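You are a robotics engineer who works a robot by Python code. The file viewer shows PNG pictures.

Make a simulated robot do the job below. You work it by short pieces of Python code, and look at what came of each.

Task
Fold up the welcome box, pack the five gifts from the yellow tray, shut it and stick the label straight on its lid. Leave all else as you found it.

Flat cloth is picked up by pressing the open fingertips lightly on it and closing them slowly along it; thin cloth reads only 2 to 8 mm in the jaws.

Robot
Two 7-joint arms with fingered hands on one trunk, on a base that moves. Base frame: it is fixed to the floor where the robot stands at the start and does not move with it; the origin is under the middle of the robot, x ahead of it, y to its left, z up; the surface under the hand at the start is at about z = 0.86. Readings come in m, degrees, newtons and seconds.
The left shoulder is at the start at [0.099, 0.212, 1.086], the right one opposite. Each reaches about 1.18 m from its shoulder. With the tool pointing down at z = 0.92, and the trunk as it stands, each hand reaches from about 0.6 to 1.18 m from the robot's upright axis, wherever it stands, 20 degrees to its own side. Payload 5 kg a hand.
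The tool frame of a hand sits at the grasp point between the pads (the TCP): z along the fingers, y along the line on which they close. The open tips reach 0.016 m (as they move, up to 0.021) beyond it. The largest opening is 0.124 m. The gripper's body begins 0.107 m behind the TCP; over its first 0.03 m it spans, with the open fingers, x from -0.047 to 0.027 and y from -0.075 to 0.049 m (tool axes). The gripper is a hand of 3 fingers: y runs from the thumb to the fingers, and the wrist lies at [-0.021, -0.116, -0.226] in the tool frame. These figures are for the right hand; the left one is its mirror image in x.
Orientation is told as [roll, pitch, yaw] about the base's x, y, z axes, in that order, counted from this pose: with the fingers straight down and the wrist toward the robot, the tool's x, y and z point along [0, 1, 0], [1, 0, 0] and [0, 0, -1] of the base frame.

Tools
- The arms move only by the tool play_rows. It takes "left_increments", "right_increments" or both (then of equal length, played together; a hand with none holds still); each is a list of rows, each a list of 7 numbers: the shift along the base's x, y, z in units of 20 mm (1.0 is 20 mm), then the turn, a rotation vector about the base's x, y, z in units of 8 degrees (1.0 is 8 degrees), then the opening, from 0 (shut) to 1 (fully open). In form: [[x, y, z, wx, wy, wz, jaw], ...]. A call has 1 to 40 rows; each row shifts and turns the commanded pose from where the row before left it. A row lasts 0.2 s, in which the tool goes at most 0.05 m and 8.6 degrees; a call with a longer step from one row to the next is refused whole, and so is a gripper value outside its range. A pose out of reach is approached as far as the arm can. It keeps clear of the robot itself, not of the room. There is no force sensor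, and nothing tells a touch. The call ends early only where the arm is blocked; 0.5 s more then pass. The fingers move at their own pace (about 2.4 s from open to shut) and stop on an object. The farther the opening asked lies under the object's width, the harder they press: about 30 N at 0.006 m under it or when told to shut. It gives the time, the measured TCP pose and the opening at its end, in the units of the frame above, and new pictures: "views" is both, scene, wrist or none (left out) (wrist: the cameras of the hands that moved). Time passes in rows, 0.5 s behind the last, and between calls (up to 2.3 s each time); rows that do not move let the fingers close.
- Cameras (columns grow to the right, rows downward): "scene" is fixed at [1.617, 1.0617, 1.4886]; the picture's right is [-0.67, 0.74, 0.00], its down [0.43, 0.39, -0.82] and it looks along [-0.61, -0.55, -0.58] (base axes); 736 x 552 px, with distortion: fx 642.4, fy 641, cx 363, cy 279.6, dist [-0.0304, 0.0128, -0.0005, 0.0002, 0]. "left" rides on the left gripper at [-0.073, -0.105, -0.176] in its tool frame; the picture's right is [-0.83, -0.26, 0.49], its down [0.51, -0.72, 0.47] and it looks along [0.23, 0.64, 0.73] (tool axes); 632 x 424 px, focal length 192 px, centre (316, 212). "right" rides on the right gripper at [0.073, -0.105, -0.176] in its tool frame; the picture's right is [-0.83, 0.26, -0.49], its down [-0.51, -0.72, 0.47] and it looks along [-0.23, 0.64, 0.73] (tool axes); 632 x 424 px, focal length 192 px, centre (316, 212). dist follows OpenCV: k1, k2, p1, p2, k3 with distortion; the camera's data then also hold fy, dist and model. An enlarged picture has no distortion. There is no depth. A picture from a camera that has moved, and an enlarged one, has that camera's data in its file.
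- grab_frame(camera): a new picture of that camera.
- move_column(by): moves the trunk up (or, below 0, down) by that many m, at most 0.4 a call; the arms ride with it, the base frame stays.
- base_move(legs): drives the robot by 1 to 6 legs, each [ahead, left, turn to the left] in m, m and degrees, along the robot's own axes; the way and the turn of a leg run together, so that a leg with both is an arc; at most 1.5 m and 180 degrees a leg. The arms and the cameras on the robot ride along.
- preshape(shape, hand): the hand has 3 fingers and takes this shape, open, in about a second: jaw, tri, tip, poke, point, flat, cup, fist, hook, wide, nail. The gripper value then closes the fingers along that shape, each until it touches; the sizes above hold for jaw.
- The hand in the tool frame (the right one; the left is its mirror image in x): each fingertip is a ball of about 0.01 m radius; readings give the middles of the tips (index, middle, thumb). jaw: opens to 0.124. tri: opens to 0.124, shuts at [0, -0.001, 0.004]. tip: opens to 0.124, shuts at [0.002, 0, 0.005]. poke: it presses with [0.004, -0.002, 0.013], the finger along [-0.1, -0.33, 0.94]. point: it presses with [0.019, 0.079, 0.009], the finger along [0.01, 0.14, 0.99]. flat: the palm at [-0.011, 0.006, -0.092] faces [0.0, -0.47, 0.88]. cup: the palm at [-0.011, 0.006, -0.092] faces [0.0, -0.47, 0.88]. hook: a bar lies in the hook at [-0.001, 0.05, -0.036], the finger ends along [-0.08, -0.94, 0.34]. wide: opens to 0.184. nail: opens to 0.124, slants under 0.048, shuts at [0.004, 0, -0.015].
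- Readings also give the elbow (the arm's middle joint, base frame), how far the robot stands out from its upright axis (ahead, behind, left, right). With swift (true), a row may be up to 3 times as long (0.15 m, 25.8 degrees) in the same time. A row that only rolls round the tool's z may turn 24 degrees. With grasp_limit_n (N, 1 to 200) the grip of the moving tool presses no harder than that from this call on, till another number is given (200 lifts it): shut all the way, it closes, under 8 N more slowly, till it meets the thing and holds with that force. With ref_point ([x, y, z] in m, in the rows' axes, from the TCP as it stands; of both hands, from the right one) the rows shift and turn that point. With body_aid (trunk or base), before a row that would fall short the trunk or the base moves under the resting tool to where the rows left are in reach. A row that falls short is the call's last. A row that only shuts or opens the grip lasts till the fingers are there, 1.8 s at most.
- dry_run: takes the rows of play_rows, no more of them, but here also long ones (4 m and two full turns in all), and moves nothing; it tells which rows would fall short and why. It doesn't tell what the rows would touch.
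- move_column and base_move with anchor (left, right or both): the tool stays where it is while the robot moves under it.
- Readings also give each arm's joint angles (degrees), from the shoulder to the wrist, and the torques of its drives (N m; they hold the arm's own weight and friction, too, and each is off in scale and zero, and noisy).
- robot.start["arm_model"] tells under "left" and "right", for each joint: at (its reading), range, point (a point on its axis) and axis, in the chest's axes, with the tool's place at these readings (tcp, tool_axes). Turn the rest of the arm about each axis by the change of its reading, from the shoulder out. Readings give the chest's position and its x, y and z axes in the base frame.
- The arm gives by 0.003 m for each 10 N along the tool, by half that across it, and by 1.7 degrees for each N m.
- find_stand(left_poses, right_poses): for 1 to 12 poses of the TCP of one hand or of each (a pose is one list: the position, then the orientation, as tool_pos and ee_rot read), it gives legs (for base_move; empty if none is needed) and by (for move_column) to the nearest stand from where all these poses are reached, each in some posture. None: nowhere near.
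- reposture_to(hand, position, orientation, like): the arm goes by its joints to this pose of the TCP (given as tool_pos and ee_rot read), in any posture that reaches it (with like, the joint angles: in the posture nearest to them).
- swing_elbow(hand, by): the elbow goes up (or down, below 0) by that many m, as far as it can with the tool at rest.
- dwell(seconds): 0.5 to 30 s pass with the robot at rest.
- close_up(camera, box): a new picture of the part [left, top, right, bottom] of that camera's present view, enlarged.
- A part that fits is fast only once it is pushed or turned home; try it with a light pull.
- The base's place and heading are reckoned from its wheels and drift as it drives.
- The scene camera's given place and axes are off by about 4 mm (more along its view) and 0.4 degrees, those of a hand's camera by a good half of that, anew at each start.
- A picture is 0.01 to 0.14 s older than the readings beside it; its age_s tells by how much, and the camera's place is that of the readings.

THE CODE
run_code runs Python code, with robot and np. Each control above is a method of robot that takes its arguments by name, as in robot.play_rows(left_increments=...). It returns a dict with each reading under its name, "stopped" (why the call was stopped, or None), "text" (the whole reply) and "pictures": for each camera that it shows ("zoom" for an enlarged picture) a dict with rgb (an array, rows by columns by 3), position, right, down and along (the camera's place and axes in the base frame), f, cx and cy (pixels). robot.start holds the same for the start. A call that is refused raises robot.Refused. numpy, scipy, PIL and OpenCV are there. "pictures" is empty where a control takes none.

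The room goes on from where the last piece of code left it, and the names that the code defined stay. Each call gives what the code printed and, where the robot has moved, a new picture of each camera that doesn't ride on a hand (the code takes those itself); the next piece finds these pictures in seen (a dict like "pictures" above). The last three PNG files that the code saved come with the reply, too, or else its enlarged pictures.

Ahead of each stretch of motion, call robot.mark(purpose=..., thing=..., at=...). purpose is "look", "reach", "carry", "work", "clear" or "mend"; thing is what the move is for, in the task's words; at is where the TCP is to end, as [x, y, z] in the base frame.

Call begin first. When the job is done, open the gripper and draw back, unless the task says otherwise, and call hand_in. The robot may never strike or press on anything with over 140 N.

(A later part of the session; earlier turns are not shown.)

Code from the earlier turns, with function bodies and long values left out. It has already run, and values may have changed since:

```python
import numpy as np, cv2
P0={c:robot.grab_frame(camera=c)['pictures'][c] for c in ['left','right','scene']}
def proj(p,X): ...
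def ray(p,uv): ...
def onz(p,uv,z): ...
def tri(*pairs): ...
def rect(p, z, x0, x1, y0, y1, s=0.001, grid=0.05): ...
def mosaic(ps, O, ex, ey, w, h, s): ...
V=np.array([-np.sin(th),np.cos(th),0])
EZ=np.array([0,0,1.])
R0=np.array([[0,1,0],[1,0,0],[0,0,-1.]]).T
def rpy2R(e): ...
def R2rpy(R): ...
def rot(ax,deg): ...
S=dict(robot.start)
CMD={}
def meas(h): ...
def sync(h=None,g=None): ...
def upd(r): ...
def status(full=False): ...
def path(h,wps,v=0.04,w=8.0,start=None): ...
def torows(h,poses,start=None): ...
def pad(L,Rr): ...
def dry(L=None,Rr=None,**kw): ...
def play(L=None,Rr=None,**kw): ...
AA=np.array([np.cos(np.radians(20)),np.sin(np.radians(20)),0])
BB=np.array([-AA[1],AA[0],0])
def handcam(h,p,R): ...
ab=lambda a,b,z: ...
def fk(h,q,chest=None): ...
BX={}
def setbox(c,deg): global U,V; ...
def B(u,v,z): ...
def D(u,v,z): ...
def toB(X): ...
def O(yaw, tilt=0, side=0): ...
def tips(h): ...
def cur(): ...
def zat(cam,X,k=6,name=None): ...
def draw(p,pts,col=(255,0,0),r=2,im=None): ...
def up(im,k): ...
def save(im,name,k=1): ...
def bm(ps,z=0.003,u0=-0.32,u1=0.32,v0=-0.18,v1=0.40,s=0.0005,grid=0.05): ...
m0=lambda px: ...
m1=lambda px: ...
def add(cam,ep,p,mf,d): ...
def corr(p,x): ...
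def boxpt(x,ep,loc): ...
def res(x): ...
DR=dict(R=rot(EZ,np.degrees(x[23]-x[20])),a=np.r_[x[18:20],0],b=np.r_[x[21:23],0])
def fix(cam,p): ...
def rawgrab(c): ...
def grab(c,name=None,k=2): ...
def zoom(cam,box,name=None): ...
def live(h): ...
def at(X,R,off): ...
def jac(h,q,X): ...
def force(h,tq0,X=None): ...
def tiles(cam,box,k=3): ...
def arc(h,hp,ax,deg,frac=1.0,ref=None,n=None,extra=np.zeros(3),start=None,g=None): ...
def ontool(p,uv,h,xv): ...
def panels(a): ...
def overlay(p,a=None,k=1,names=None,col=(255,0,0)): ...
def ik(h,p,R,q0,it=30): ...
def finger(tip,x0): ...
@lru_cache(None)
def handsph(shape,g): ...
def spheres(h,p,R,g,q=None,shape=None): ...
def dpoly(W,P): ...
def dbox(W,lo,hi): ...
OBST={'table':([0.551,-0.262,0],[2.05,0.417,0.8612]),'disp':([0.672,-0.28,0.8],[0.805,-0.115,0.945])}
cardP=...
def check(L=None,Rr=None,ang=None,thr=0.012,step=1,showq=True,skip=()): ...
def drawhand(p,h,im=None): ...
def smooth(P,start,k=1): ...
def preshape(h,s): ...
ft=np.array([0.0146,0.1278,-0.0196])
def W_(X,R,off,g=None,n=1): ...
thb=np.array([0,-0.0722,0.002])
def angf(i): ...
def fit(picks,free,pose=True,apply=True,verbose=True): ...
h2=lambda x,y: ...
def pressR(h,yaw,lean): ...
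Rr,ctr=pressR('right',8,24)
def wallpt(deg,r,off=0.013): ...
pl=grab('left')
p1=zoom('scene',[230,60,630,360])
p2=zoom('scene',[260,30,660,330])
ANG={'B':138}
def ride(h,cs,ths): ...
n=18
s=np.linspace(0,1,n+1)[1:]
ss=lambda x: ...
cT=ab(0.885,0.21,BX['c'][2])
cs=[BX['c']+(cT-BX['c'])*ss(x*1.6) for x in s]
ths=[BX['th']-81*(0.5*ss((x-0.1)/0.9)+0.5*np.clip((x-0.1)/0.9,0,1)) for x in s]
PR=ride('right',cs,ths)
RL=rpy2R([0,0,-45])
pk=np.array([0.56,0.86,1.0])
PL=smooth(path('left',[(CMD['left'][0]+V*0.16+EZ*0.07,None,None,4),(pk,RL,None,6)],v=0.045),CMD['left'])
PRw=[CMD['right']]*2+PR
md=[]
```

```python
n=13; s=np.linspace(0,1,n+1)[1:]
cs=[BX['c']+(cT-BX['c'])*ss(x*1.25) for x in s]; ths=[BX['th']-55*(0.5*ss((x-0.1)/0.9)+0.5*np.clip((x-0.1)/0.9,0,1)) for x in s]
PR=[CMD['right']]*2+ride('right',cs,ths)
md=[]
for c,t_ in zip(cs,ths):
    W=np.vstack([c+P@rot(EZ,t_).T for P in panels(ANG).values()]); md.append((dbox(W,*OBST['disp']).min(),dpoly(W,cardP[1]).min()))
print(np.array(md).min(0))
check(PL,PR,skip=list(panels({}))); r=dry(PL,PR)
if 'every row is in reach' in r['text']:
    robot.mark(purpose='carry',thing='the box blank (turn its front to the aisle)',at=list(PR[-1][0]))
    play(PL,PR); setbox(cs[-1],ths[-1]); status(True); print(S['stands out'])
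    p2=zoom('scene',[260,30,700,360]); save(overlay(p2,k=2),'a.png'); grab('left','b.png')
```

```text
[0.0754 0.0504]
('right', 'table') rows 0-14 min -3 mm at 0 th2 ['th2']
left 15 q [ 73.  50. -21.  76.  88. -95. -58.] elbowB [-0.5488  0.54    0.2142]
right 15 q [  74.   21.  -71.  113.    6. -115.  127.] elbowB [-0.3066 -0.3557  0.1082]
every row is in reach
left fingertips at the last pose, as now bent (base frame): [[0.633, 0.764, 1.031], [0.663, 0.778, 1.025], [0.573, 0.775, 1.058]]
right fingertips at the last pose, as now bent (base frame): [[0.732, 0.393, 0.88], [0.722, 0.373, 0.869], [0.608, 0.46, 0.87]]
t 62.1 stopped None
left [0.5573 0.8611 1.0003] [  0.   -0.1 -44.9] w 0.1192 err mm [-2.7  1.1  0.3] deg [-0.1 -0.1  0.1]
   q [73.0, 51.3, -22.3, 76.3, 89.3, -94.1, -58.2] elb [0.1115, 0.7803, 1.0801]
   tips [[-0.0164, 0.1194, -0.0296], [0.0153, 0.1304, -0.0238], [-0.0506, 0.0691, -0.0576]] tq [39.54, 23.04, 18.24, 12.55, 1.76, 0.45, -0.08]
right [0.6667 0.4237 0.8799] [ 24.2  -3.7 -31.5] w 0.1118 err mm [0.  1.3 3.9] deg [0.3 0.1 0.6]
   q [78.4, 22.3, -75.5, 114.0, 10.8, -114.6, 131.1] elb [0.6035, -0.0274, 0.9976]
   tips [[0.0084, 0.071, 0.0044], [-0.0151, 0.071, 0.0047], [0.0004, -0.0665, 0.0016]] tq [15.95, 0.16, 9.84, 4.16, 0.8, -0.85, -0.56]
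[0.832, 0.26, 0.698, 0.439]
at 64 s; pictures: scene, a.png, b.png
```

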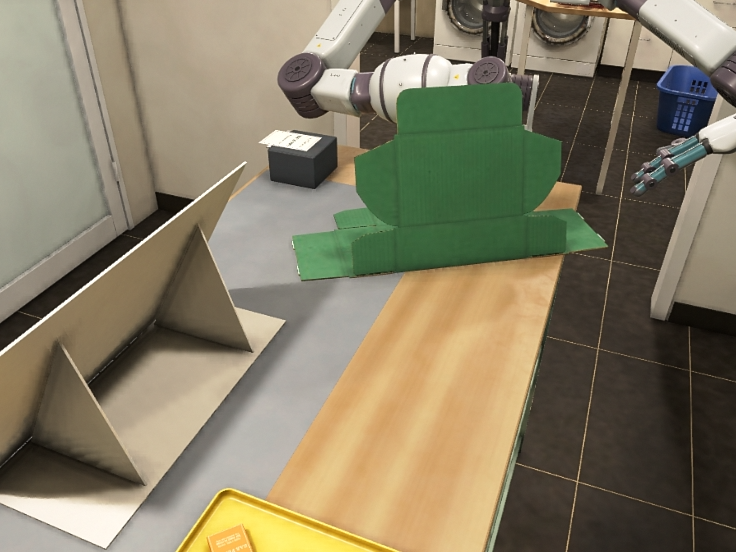

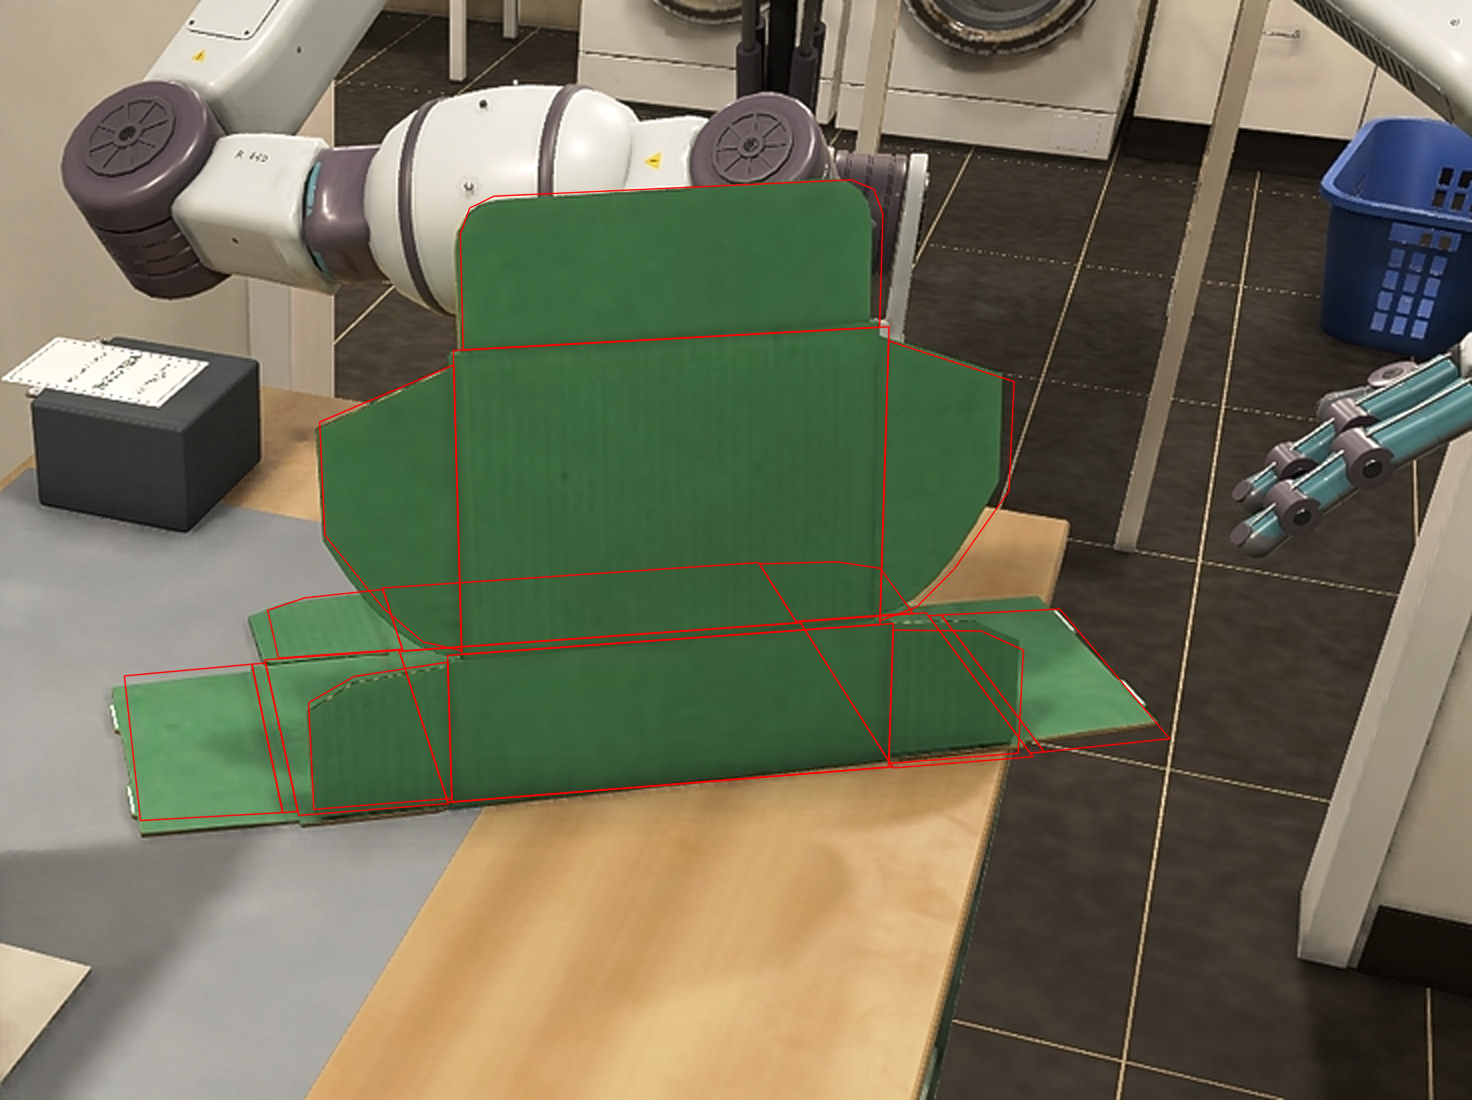

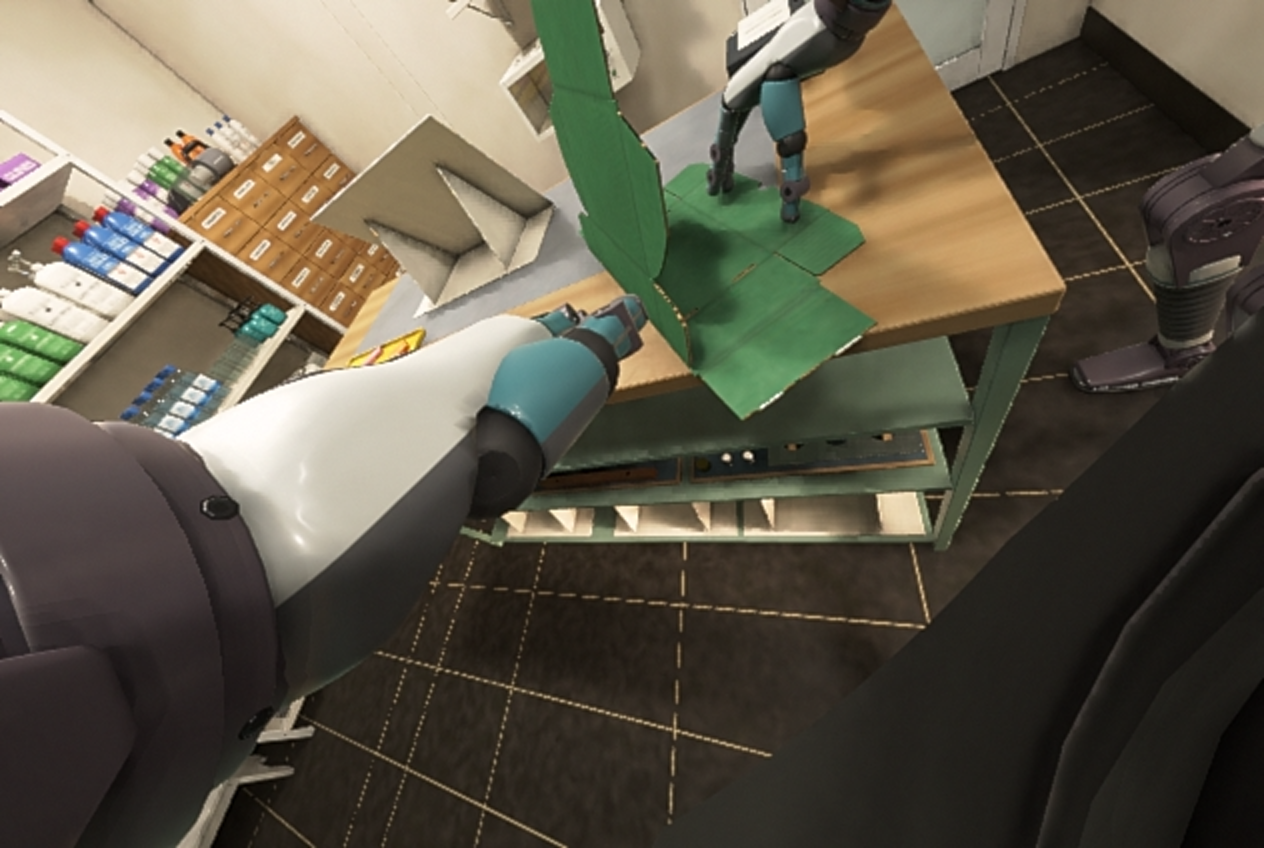

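```python
def orbit(c,deg):
    x,y,hd=S['robot x, y, heading']; d=rot(EZ,-hd)@(np.asarray(c)-[x,y,0]); ph=np.radians(deg)
    return [float(ph*d[1]),float(-ph*d[0]),float(deg)]
def drive(legs,**kw):
    b0=S['robot x, y, heading']; r=upd(robot.base_move(legs=legs,**kw)); b1=S['robot x, y, heading']
    M=rot(EZ,b1[2]-b0[2]); f=lambda p:np.r_[b1[:2],0]+M@(p-np.r_[b0[:2],0])
    for h in('left','right'):
        if kw.get('anchor') not in(h,'both'): CMD[h]=[f(CMD[h][0]),M@CMD[h][1],CMD[h][2]]
    print('base',b1,'a,b',np.r_[b1[:2],0]@AA,np.r_[b1[:2],0]@BB,r['stopped']); return f,b1[2]-b0[2]
lg=orbit(cT,-40); print(lg)
robot.mark(purpose='carry',thing='the box blank (turn its front to the aisle)',at=list(cT+rot(EZ,-94)@(CMD['right'][0]-cT)))
f,dth=drive([lg]); setbox(f(BX['c']),BX['th']+dth); status(True)
p2=zoom('scene',[260,30,700,360]); save(overlay(p2,k=2),'a.png'); grab('left','b.png')
```

```text
[-0.03974333335686552, 0.5540899109850802, -40.0]
base [-0.0158, 0.6639, -15.6] a,b 0.21222002974549412 0.6292658492043102 None
t 69.1 stopped None
left [0.8415 0.9111 1.0009] [  0.1  -0.1 -84.8] w 0.1192 err mm [2.  1.1 0.9] deg [-0.1 -0.1 -0.2]
   q [73.0, 51.4, -22.3, 76.3, 89.3, -94.1, -58.2] elb [0.4473, 1.1329, 1.0793]
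   tips [[-0.0164, 0.1194, -0.0296], [0.0153, 0.1304, -0.0238], [-0.0506, 0.0691, -0.0576]] tq [38.61, 22.69, 18.1, 12.71, 1.63, 0.57, -0.04]
right [0.645  0.5052 0.8802] [ 24.1  -4.4 -71.4] w 0.1118 err mm [2.3 0.4 4.2] deg [-0.4 -0.3  0.3]
   q [78.5, 22.1, -75.9, 113.8, 10.4, -114.9, 131.0] elb [0.3071, 0.1991, 0.9997]
   tips [[0.0084, 0.071, 0.0044], [-0.0151, 0.071, 0.0047], [0.0003, -0.0677, 0.002]] tq [16.26, 0.85, 12.02, 4.54, 0.35, -0.39, -0.24]
at 71 s; pictures: scene, a.png, b.png
```

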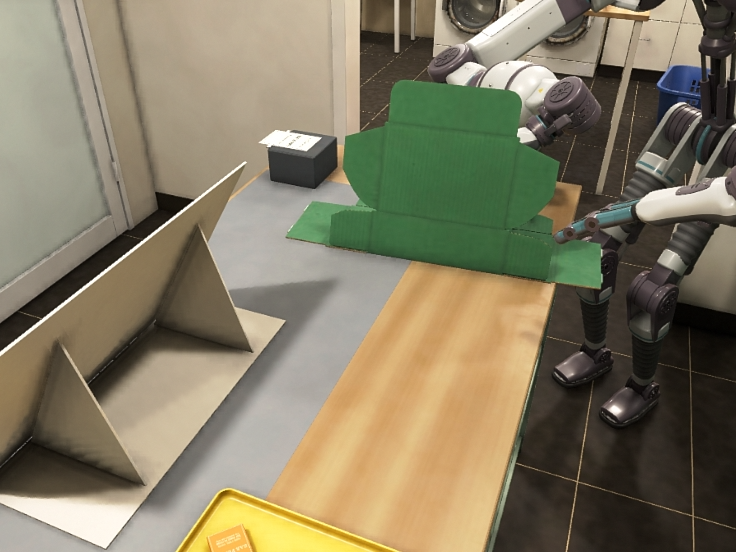

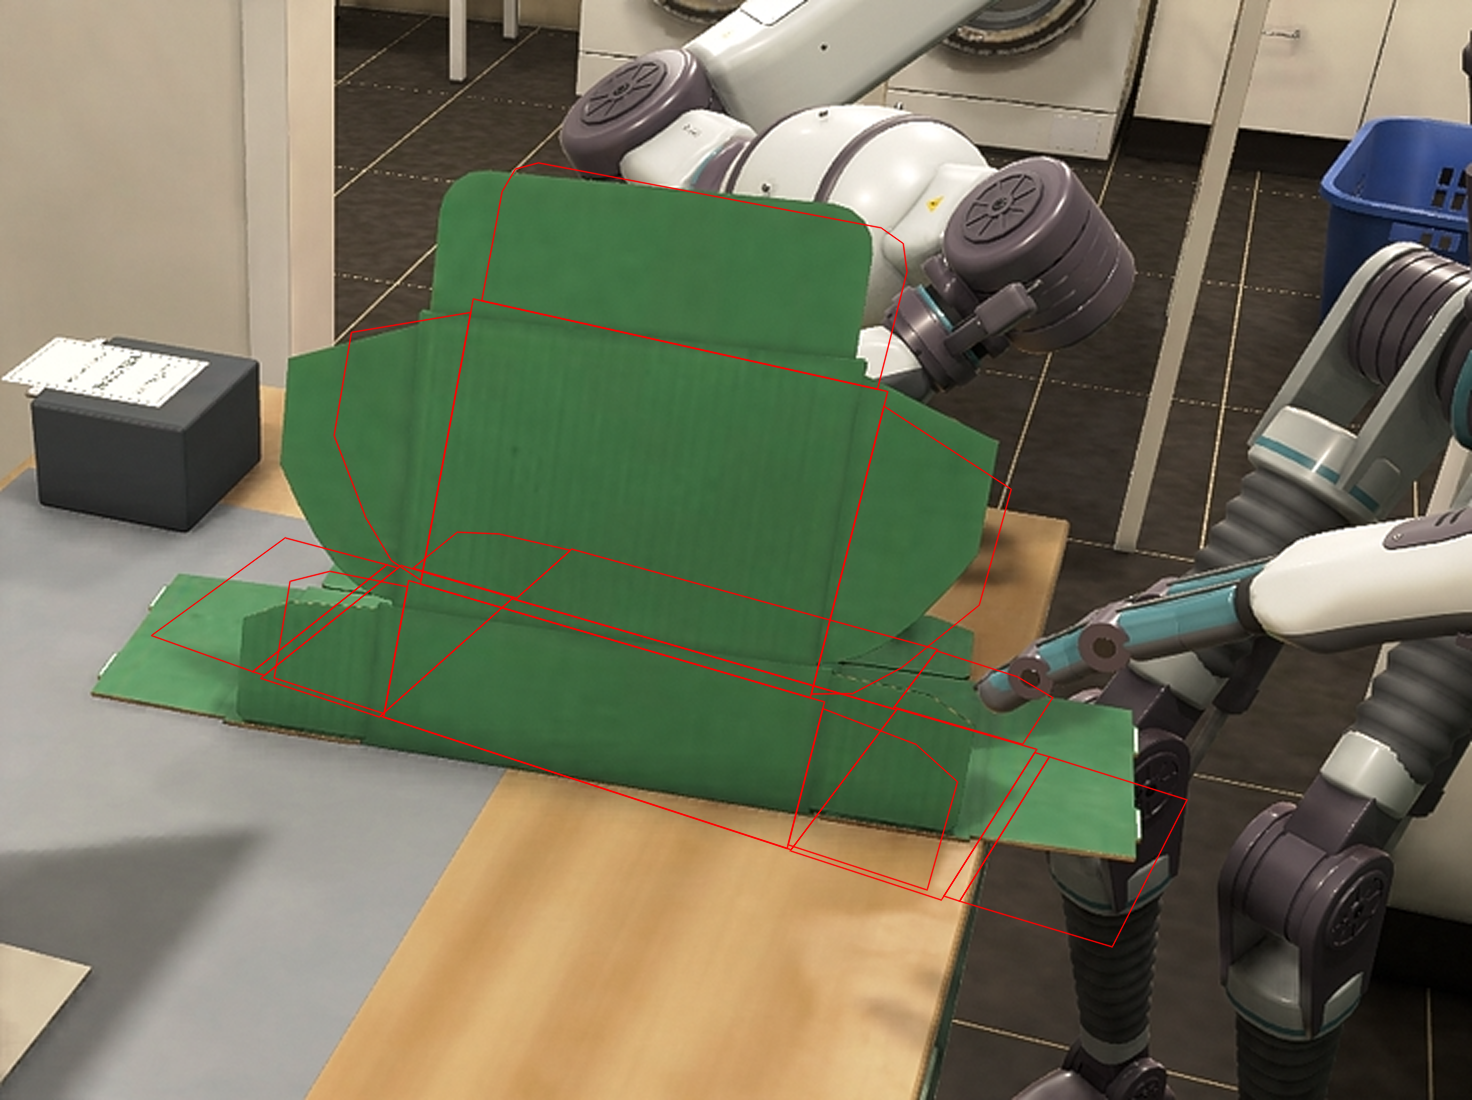

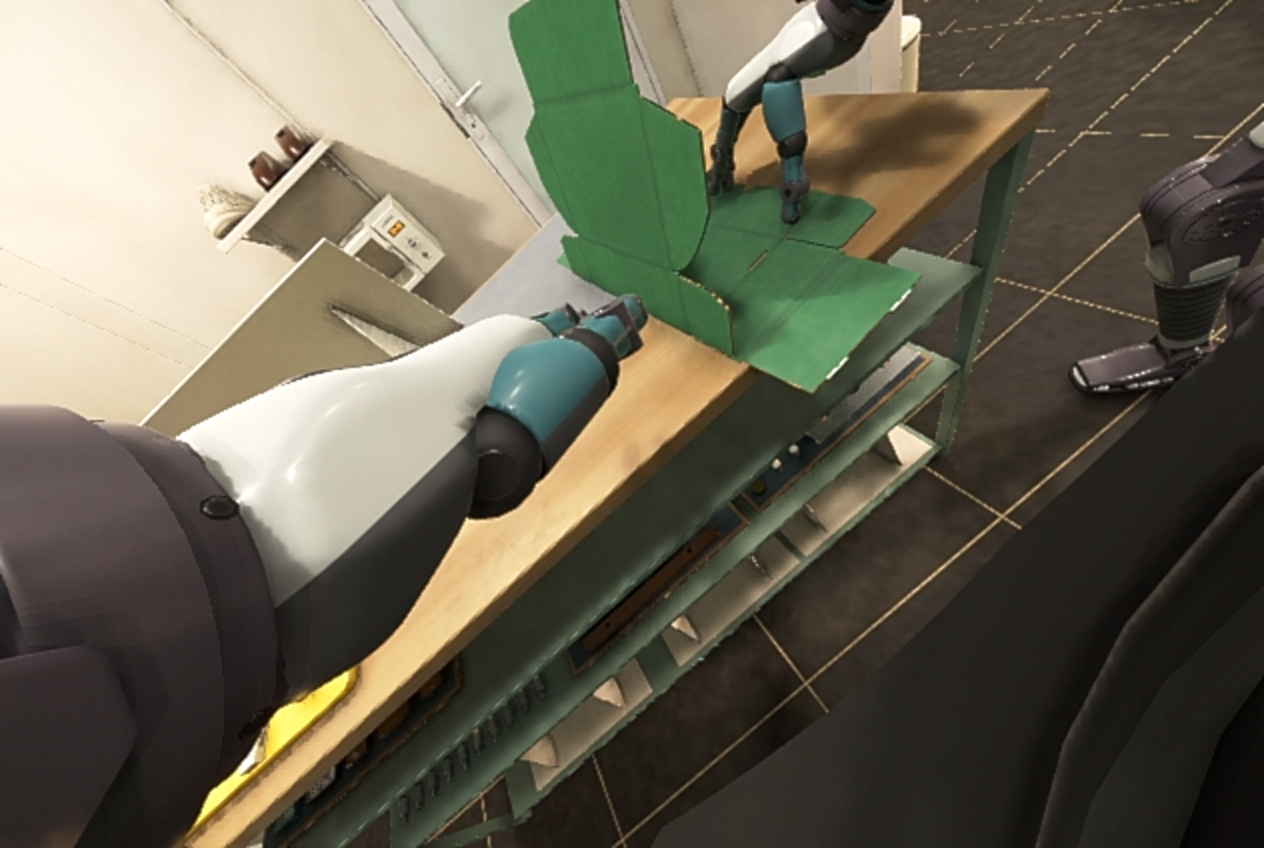

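```python
pl=grab('left')
fit([(p2,'If',1,h2(178,575)),(p2,'If',2,h2(93,693)),(p2,'In',1,h2(1131,712)),(p2,'In',2,h2(1134,855)),(p2,'L',2,h2(421,311)),(p2,'L',3,h2(863,359))],['B'])
print(BX, BX['c']@AA,BX['c']@BB, toB(tips('right')))
fit([(pl,'In',1,h2(920,275)),(pl,'In',2,h2(812,389)),(pl,'L',3,h2(636,86)),(pl,'eFn',2,h2(874,211))],['B'],apply=False)
t=tips('right')
zat('left',t.mean(0),5,'a.png'); save(overlay(grab('right'),k=2),'b.png')
```

```text
dxy,dth [  2.1 -19.4  15.4] {'B': 107.7} res mm [ 0.7 -0.2 -0.6  0.2 -0.8 -1.1 -0.2  1.1 -0.1 -0.2  1.2  0.2]
{'c': array([0.7661, 0.4859, 0.8612]), 'th': np.float64(-64.30317511711581)} 0.8860573298774503 0.1945718107467692 [[ 0.0016 -0.1001  0.0239]
 [-0.0003 -0.1213  0.014 ]
 [-0.1366 -0.0913  0.0121]]
dxy,dth [ 2.8 25.8  0.6] {'B': 107.0} res mm [ 0.9 -1.4 -0.9  1.9 -0.1 -0.3 -0.6 -0.9]
at 73 s; pictures: a.png, b.png
```

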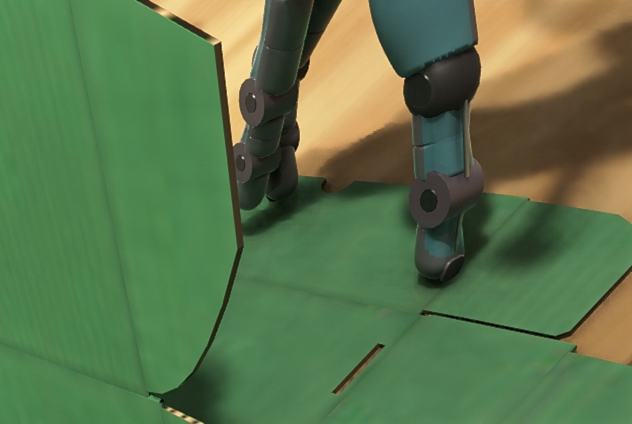

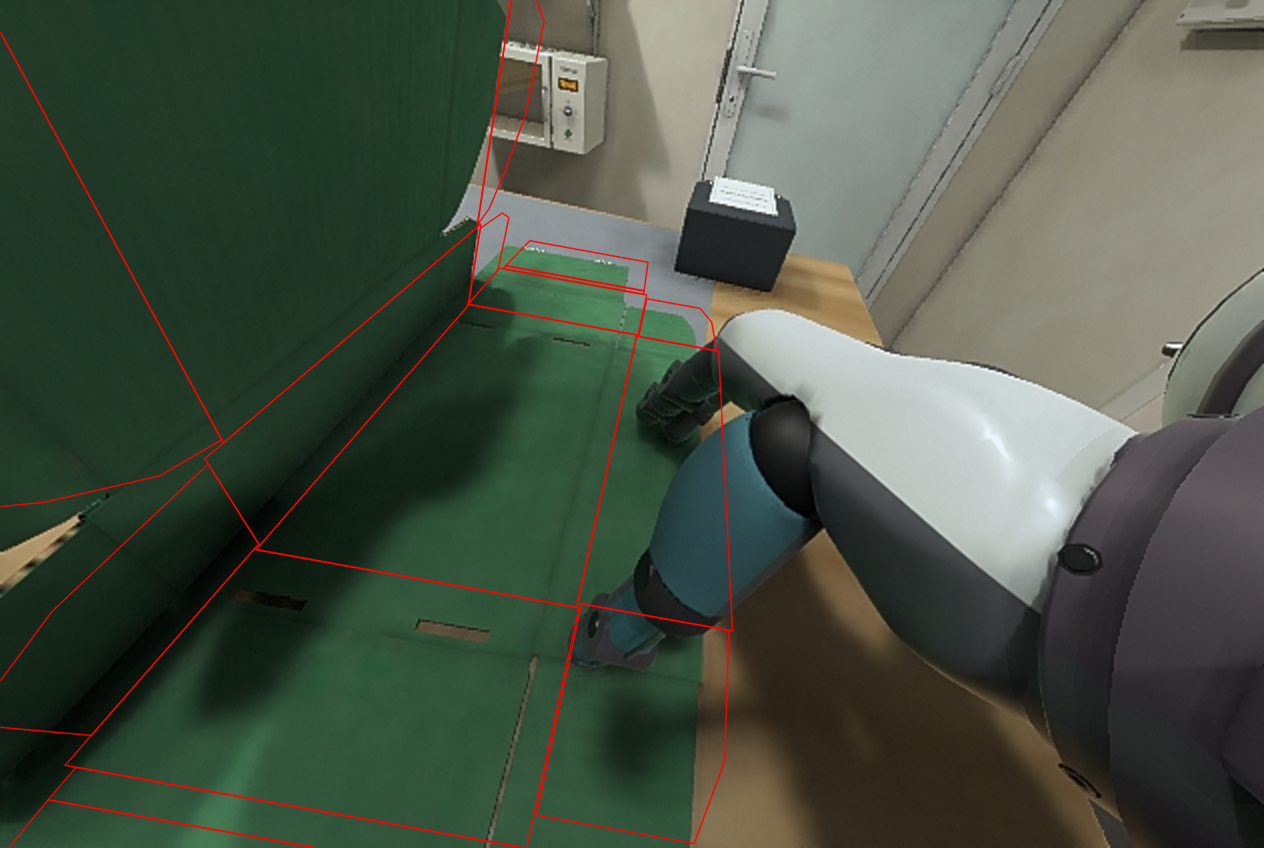

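```python
A0=np.array([np.cos(np.radians(20)),np.sin(np.radians(20)),0]); B0=np.array([-A0[1],A0[0],0])
def w2r(X): return DR['b']+(np.asarray(X)-DR['a'])@DR['R'].T
def r2w(X): return DR['a']+(np.asarray(X)-DR['b'])@DR['R']
def ab(a,b,z): return w2r(A0*a+B0*b+EZ*z)
def toab(X): Y=r2w(X); return np.stack([Y@A0,Y@B0,Y[...,2]],-1)
def dbox(W,lo,hi):
    Q=toab(W); d=np.maximum(np.array(lo)-Q,Q-np.array(hi)); return np.linalg.norm(np.maximum(d,0),axis=1)+np.minimum(d.max(1),0)
def drift(c,dxy,dth):
    global AA,BB,cardP
    M=rot(EZ,dth); c=np.r_[c[:2],0]; DR['b']=c+np.r_[dxy,0]+M@(DR['b']-c); DR['R']=M@DR['R']
    AA,BB=DR['R']@A0,DR['R']@B0
    cardP=[np.array([ab(1.21,0,1.12),ab(1.63,0,1.12),ab(1.63,-0.15,0.862),ab(1.21,-0.15,0.862)]),np.array([ab(1.2,0.035,.865),ab(1.63,.035,.865),ab(1.63,-.15,.865),ab(1.2,-.15,.865)]),np.array([ab(1.29,.035,.865),ab(1.29,-.15,.865),ab(1.29,-.03,1.07)])]
drift(BX['c'],[0.0028,0.0258],0.6); setbox(BX['c']+[0.0028,0.0258,0],BX['th']+0.6)
print(toab(BX['c']),toB(tips('right')),toab(np.r_[S['robot x, y, heading'][:2],0]))
p,R,g=CMD['right']; tt=tips('right'); ax=np.cross(EZ,tt[2]-tt[1])
M=rot(ax,1.0); piv=tt[1]
PR=path('right',[(piv+M@(p-piv)-EZ*0.0005,M@R,None)]); print((PR[-1][0]+PR[-1][1]@thb)-(p+R@thb))
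cO=ab(0.885,0.205,0)
lg=orbit(cO,-54); print(lg)
x,y,hd=S['robot x, y, heading']; e=cO+rot(EZ,-54)@(np.array([x,y,0])-cO); print('end',toab(e))
play(None,PR)
f,dth=drive([lg]); setbox(f(BX['c']),BX['th']+dth); status(True)
p2=zoom('scene',[296,60,736,390]); save(overlay(p2,k=2),'a.png'); pl=grab('left'); save(overlay(pl,k=2),'b.png');pr=grab('right'); save(overlay(pr,k=2),'c.png')
```

```text
[0.8828 0.1978 0.8612] [[ 0.0224 -0.114   0.0239]
 [ 0.0203 -0.1353  0.014 ]
 [-0.1157 -0.1038  0.0121]] [0.2    0.6133 0.    ]
[ 0.     -0.0001 -0.003 ]
[-0.0674014796735077, 0.748560829362899, -54.0]
end [0.8126 0.9992 0.    ]
base [0.4292, 1.2392, -69.1] a,b 0.8331606238556274 1.0127549826372133 None
t 83.0 stopped None
left [1.143  0.6978 0.9997] [   0.    -0.2 -138.1] w 0.1192 err mm [ 6.4 -1.4 -0.3] deg [-0.1  0.1 -0.1]
   q [73.0, 51.4, -22.3, 76.3, 89.3, -94.1, -58.2] elb [1.0837, 1.1448, 1.0762]
   tips [[-0.0164, 0.1194, -0.0296], [0.0153, 0.1304, -0.0238], [-0.0506, 0.0691, -0.0576]] tq [38.77, 21.79, 18.5, 12.27, 1.75, 0.58, -0.11]
right [0.6975 0.6138 0.88  ] [  24.    -4.6 -124.3] w 0.1127 err mm [ 3.5 -1.8  5.8] deg [ 0.2 -0.2  0.8]
   q [79.0, 22.4, -76.6, 114.1, 10.8, -114.7, 131.4] elb [0.252, 0.6956, 1.0003]
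   tips [[0.0084, 0.071, 0.0044], [-0.0153, 0.0726, 0.0039], [0.0012, -0.0666, 0.0021]] tq [18.62, 0.17, 14.25, 5.18, -0.56, -0.67, -0.44]
at 85 s; pictures: scene, a.png, b.png, c.png
```

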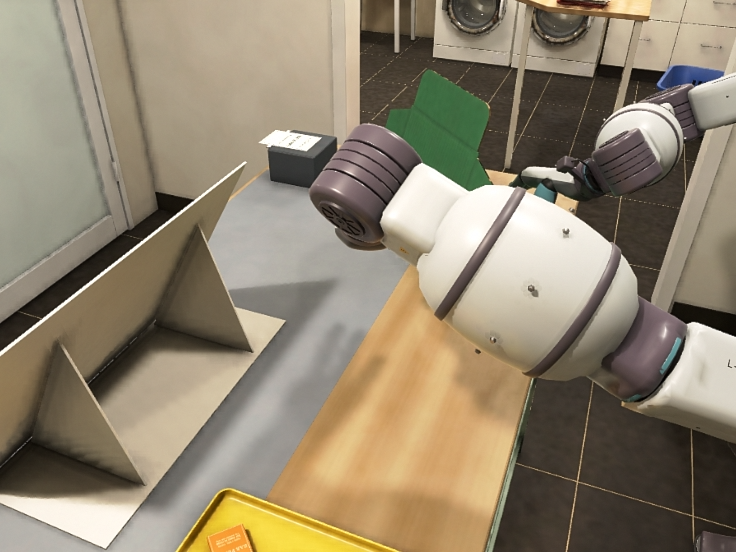

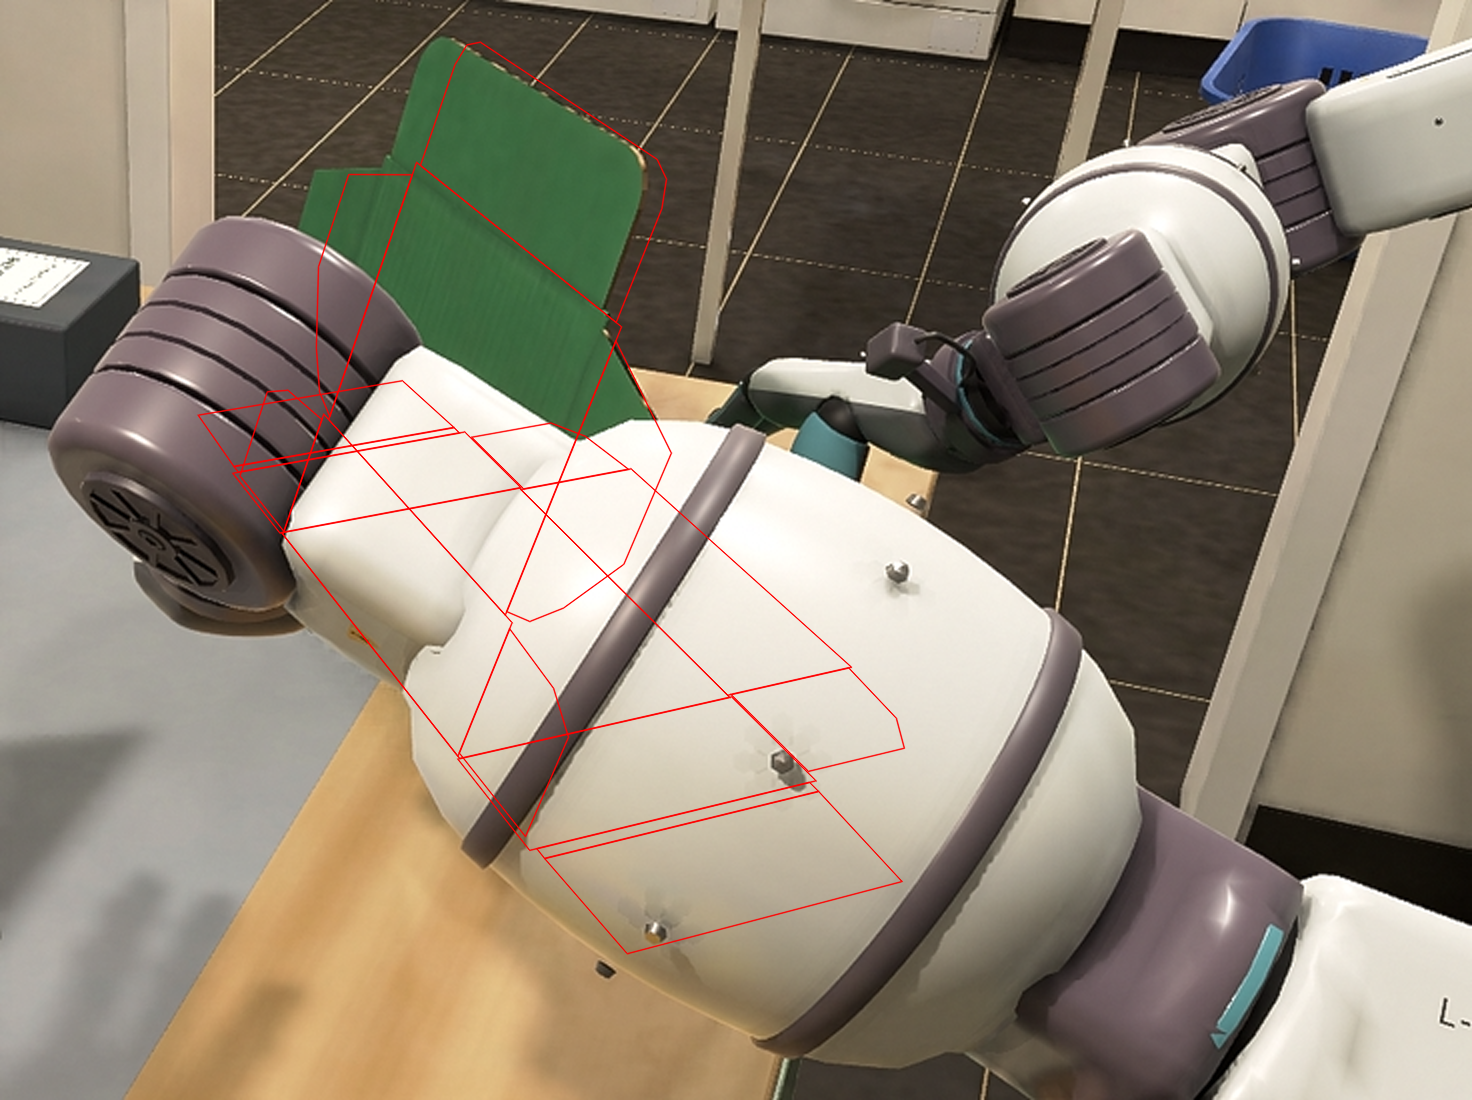

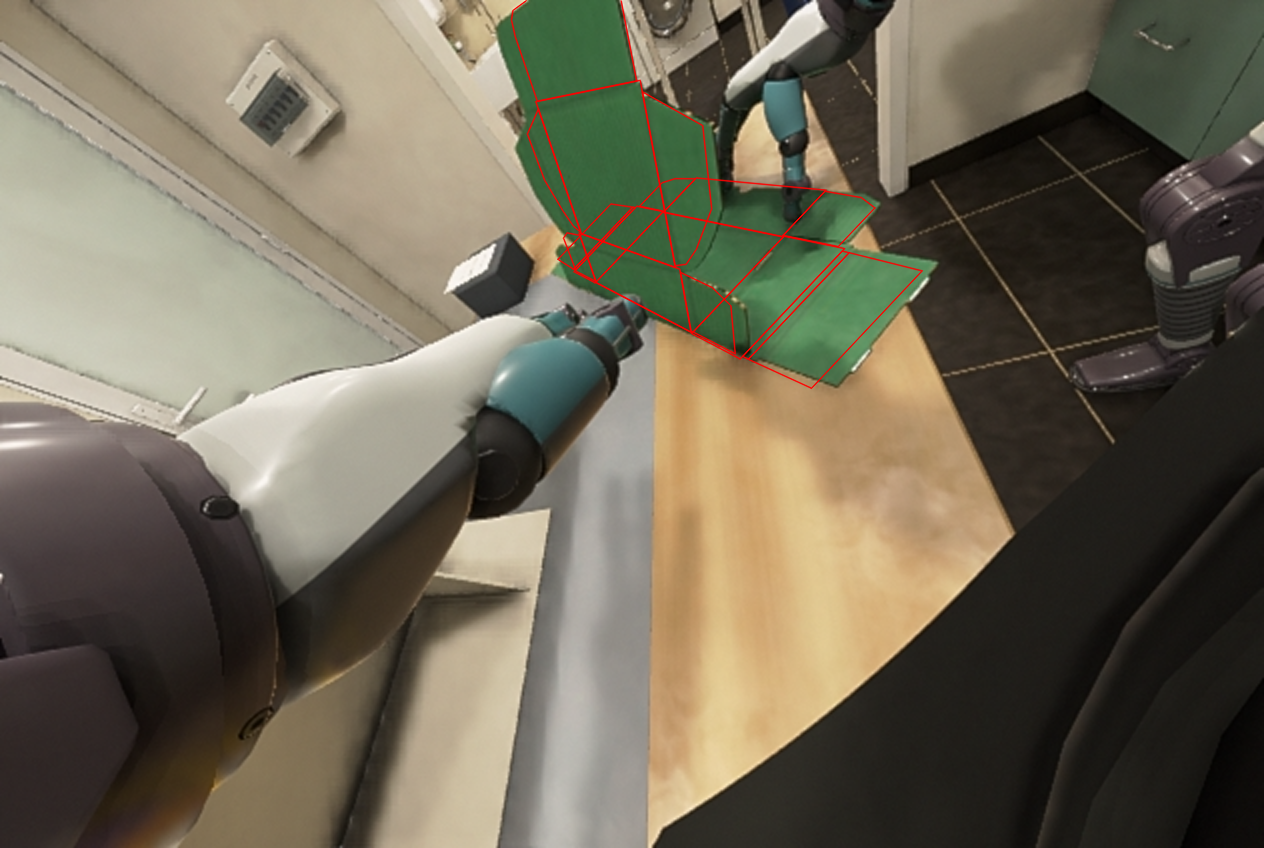

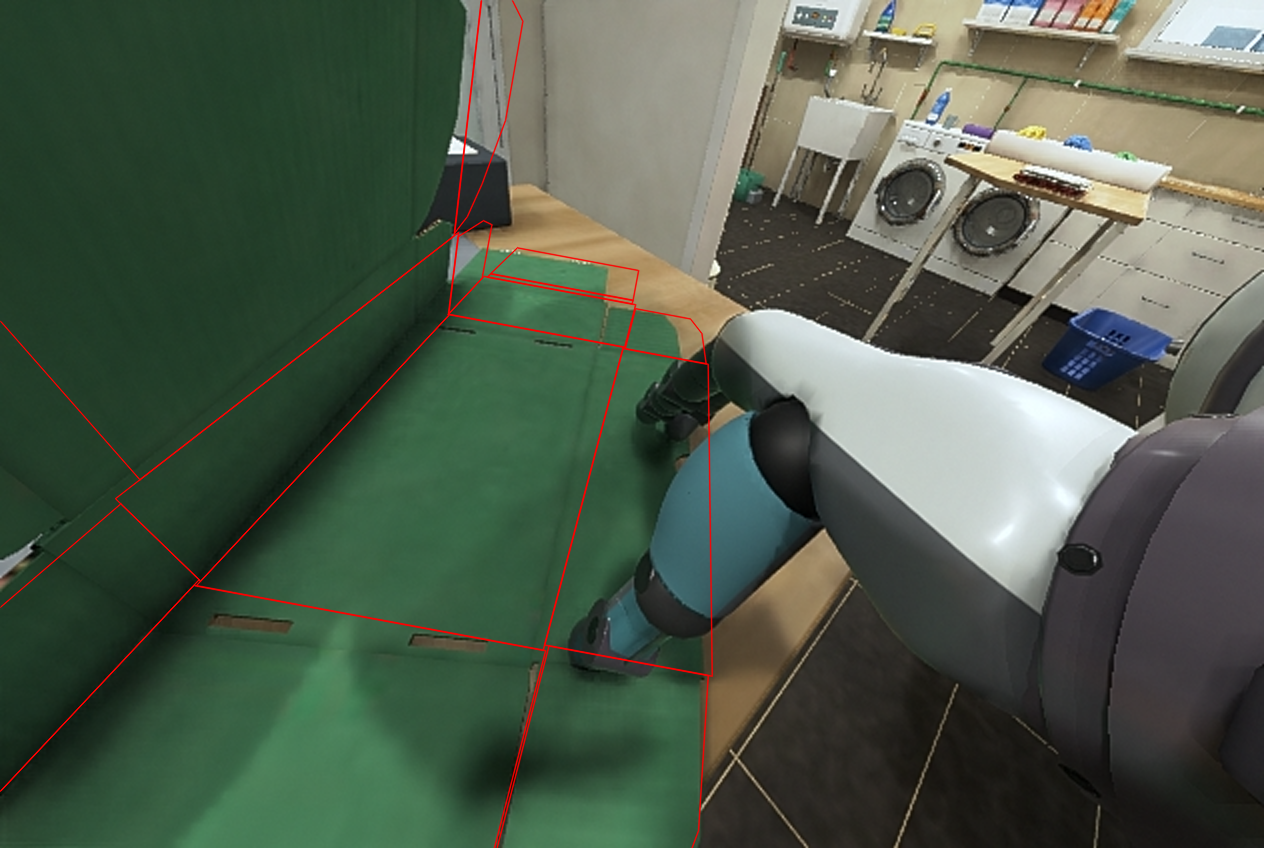

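```python
SL=lambda e,s:(e*0.116,s*0.0417,0.003)
fit([(pl,'In',1,h2(937,263)),(pl,'In',2,h2(836,387)),(pl,'L',3,h2(636,80)),(pl,'eFn',2,h2(879,204)),
     (pr,SL(-1,1),0,h2(250,623)),(pr,SL(-1,-1),0,h2(448,643)),(pr,SL(1,-1),0,h2(553,343)),(pr,SL(1,1),0,h2(459,329)),(pr,'If',1,h2(607,266))],['B'])
print(BX,toB(tips('right')))
def abm(ps,z=0.8625,a0=0.5,a1=1.7,b0=-0.3,b1=0.5,s=0.001):
    im=mosaic(ps,ab(a0,b1,z),AA,-BB,a1-a0,b1-b0,s)
    for ga in np.arange(np.ceil(a0*10),a1*10)/10:
        cv2.putText(im,'%.1f'%ga,(int((ga-a0)/s)-10,12),0,0.4,(255,0,0),1)
        for gb in np.arange(np.ceil(b0*10),b1*10)/10:
            cv2.circle(im,(int(round((ga-a0)/s)),int(round((b1-gb)/s))),1,(255,0,0),-1); cv2.putText(im,'%.1f'%gb,(0,int((b1-gb)/s)+4),0,0.4,(255,0,0),1)
    return im
save(abm([fix('scene',P0['scene'])]),'a.png'); save(abm(tiles('left',[200,60,520,424],3)),'b.png')
```

```text
dxy,dth [16.3  5.9  4.6] {'B': 105.7} res mm [-0.3  0.2  1.   0.2  1.7  3.3 -1.8  1.3  1.5  0.3  1.7 -0.4  0.8  0.8 -2.9  1.2  1.4  1.5]
{'c': array([0.7909, 0.5243, 0.8612]), 'th': np.float64(-112.50258836514477)} [[ 0.0243 -0.1258  0.0239]
 [ 0.0221 -0.1477  0.0149]
 [-0.1114 -0.1051  0.012 ]]
at 88 s; pictures: a.png, b.png
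```

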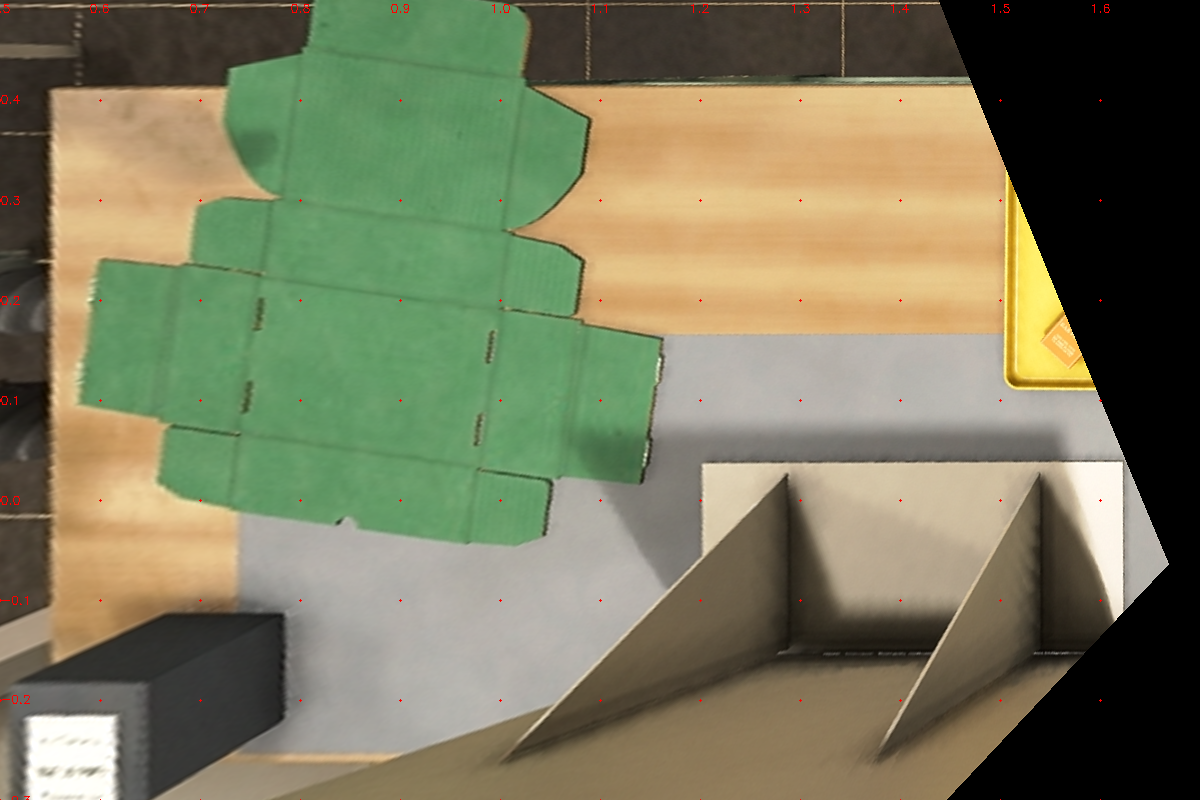

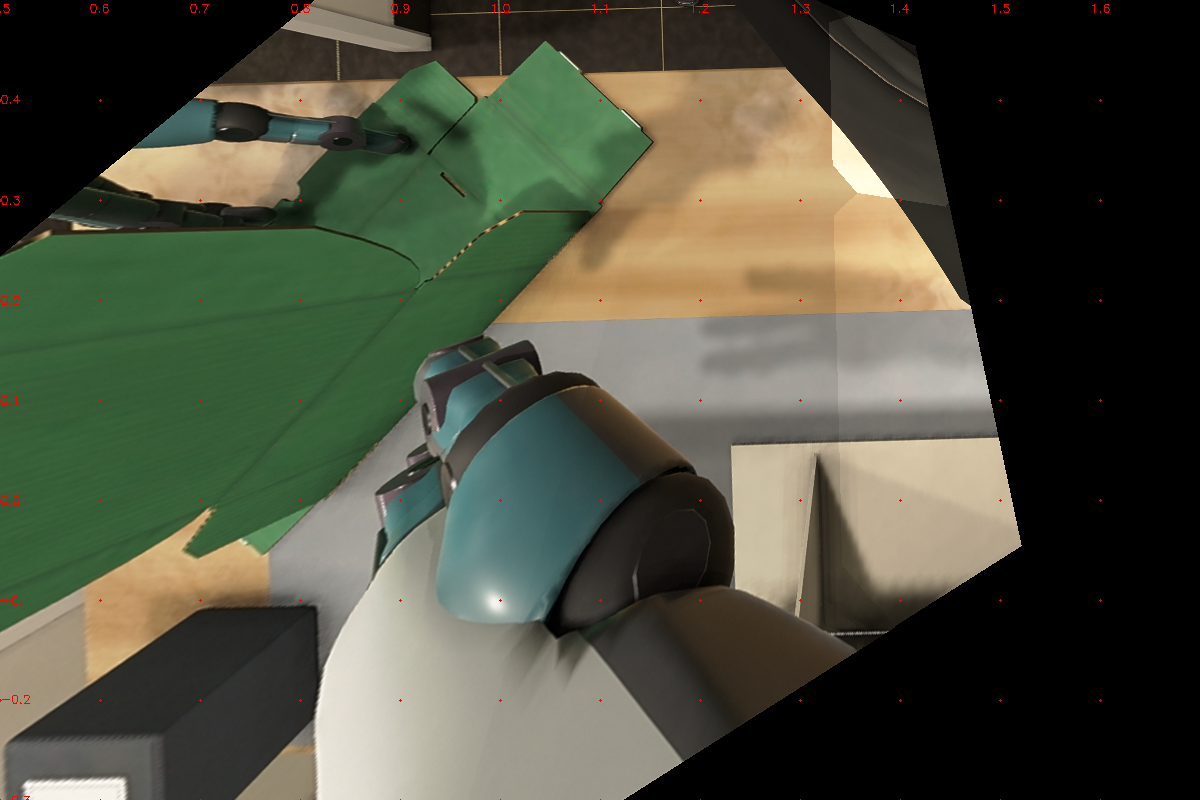

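```python
c_=ab(1.203,0.037,0); d_=AA*0.028+BB*0.017; drift(c_,d_[:2],1.3)
OBST={'table':([0.551,-0.258,0],[2.05,0.413,0.8612]),'disp':([0.66,-0.27,0.8],[0.787,-0.113,0.945])}
THC=np.degrees(np.arctan2(-AA[1],-AA[0])); print(THC,toab(BX['c']),toab(np.r_[S['robot x, y, heading'][:2],0]))
def Ow(yaw_c,tilt=0,side=0):
    return rot(EZ,yaw_c+THC)@rot([1,0,0],side)@rot([0,1,0],-tilt)@R0
sync(); 
PR=smooth(path('right',[(CMD['right'][0]+EZ*0.035-V*0.02,None,None,2),(ab(0.60,0.47,0.96),Ow(115,10),1.0)],v=0.04),CMD['right'])
check(None,PR); dry(None,PR)
robot.mark(purpose='clear',thing='the box blank',at=list(PR[-1][0]))
play(None,PR); preshape('right','flat'); preshape('left','wide'); status()
pr=grab('right'); save(overlay(pr,k=2),'a.png')
```

```text
-158.36063358937977 [0.8833 0.1923 0.8612] [0.8107 0.9902 0.    ]
('right', 'IK') rows 0-12 min -14 mm at 1  ['']
right 13 q [ 89.  80. -81. 144.  37. -51.  55.] elbowB [ 0.0724 -0.9737  0.3543]
right hand would fall short: row 11, 12 (row 11: joint 4 at its end (1 is at the shoulder); short by 0.011 m and 3.0 degrees; the last pose is in reach with the trunk moved by 0.05 m; with body_aid the robot looks for a place from which the rows are in reach)
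right fingertips at the last pose, as now bent (base frame): [[0.483, 0.635, 0.969], [0.467, 0.616, 0.969], [0.379, 0.722, 0.947]]
right flat [[0.0162, 0.1132, -0.024], [-0.0146, 0.1251, -0.0175], [0.0583, 0.0646, -0.056]] 0.0
left wide [[-0.0088, 0.1015, -0.0187], [0.0151, 0.1019, -0.0187], [-0.0155, -0.0911, -0.0093]] 0.1529
t 94.5 stopped None
left [1.1418 0.6965 1.0005] [   0.    -0.2 -138.1] w 0.1529 err mm [-1.2 -1.3  0.8] deg [0. 0. 0.]
   q [73.1, 51.4, -22.3, 76.3, 89.4, -94.1, -58.3] elb [1.0837, 1.1448, 1.0762]
right [0.481  0.6633 0.9489] [  5.8 -11.9 -61.5] w 0.0 err mm [ 55.8 -14.7 -11.1] deg [  2.   -5.7 -17. ]
   q [103.7, 68.0, -98.7, 143.9, 23.2, -65.2, 85.9] elb [-0.0697, 0.7513, 1.2126]
at 95 s; pictures: scene, a.png
```

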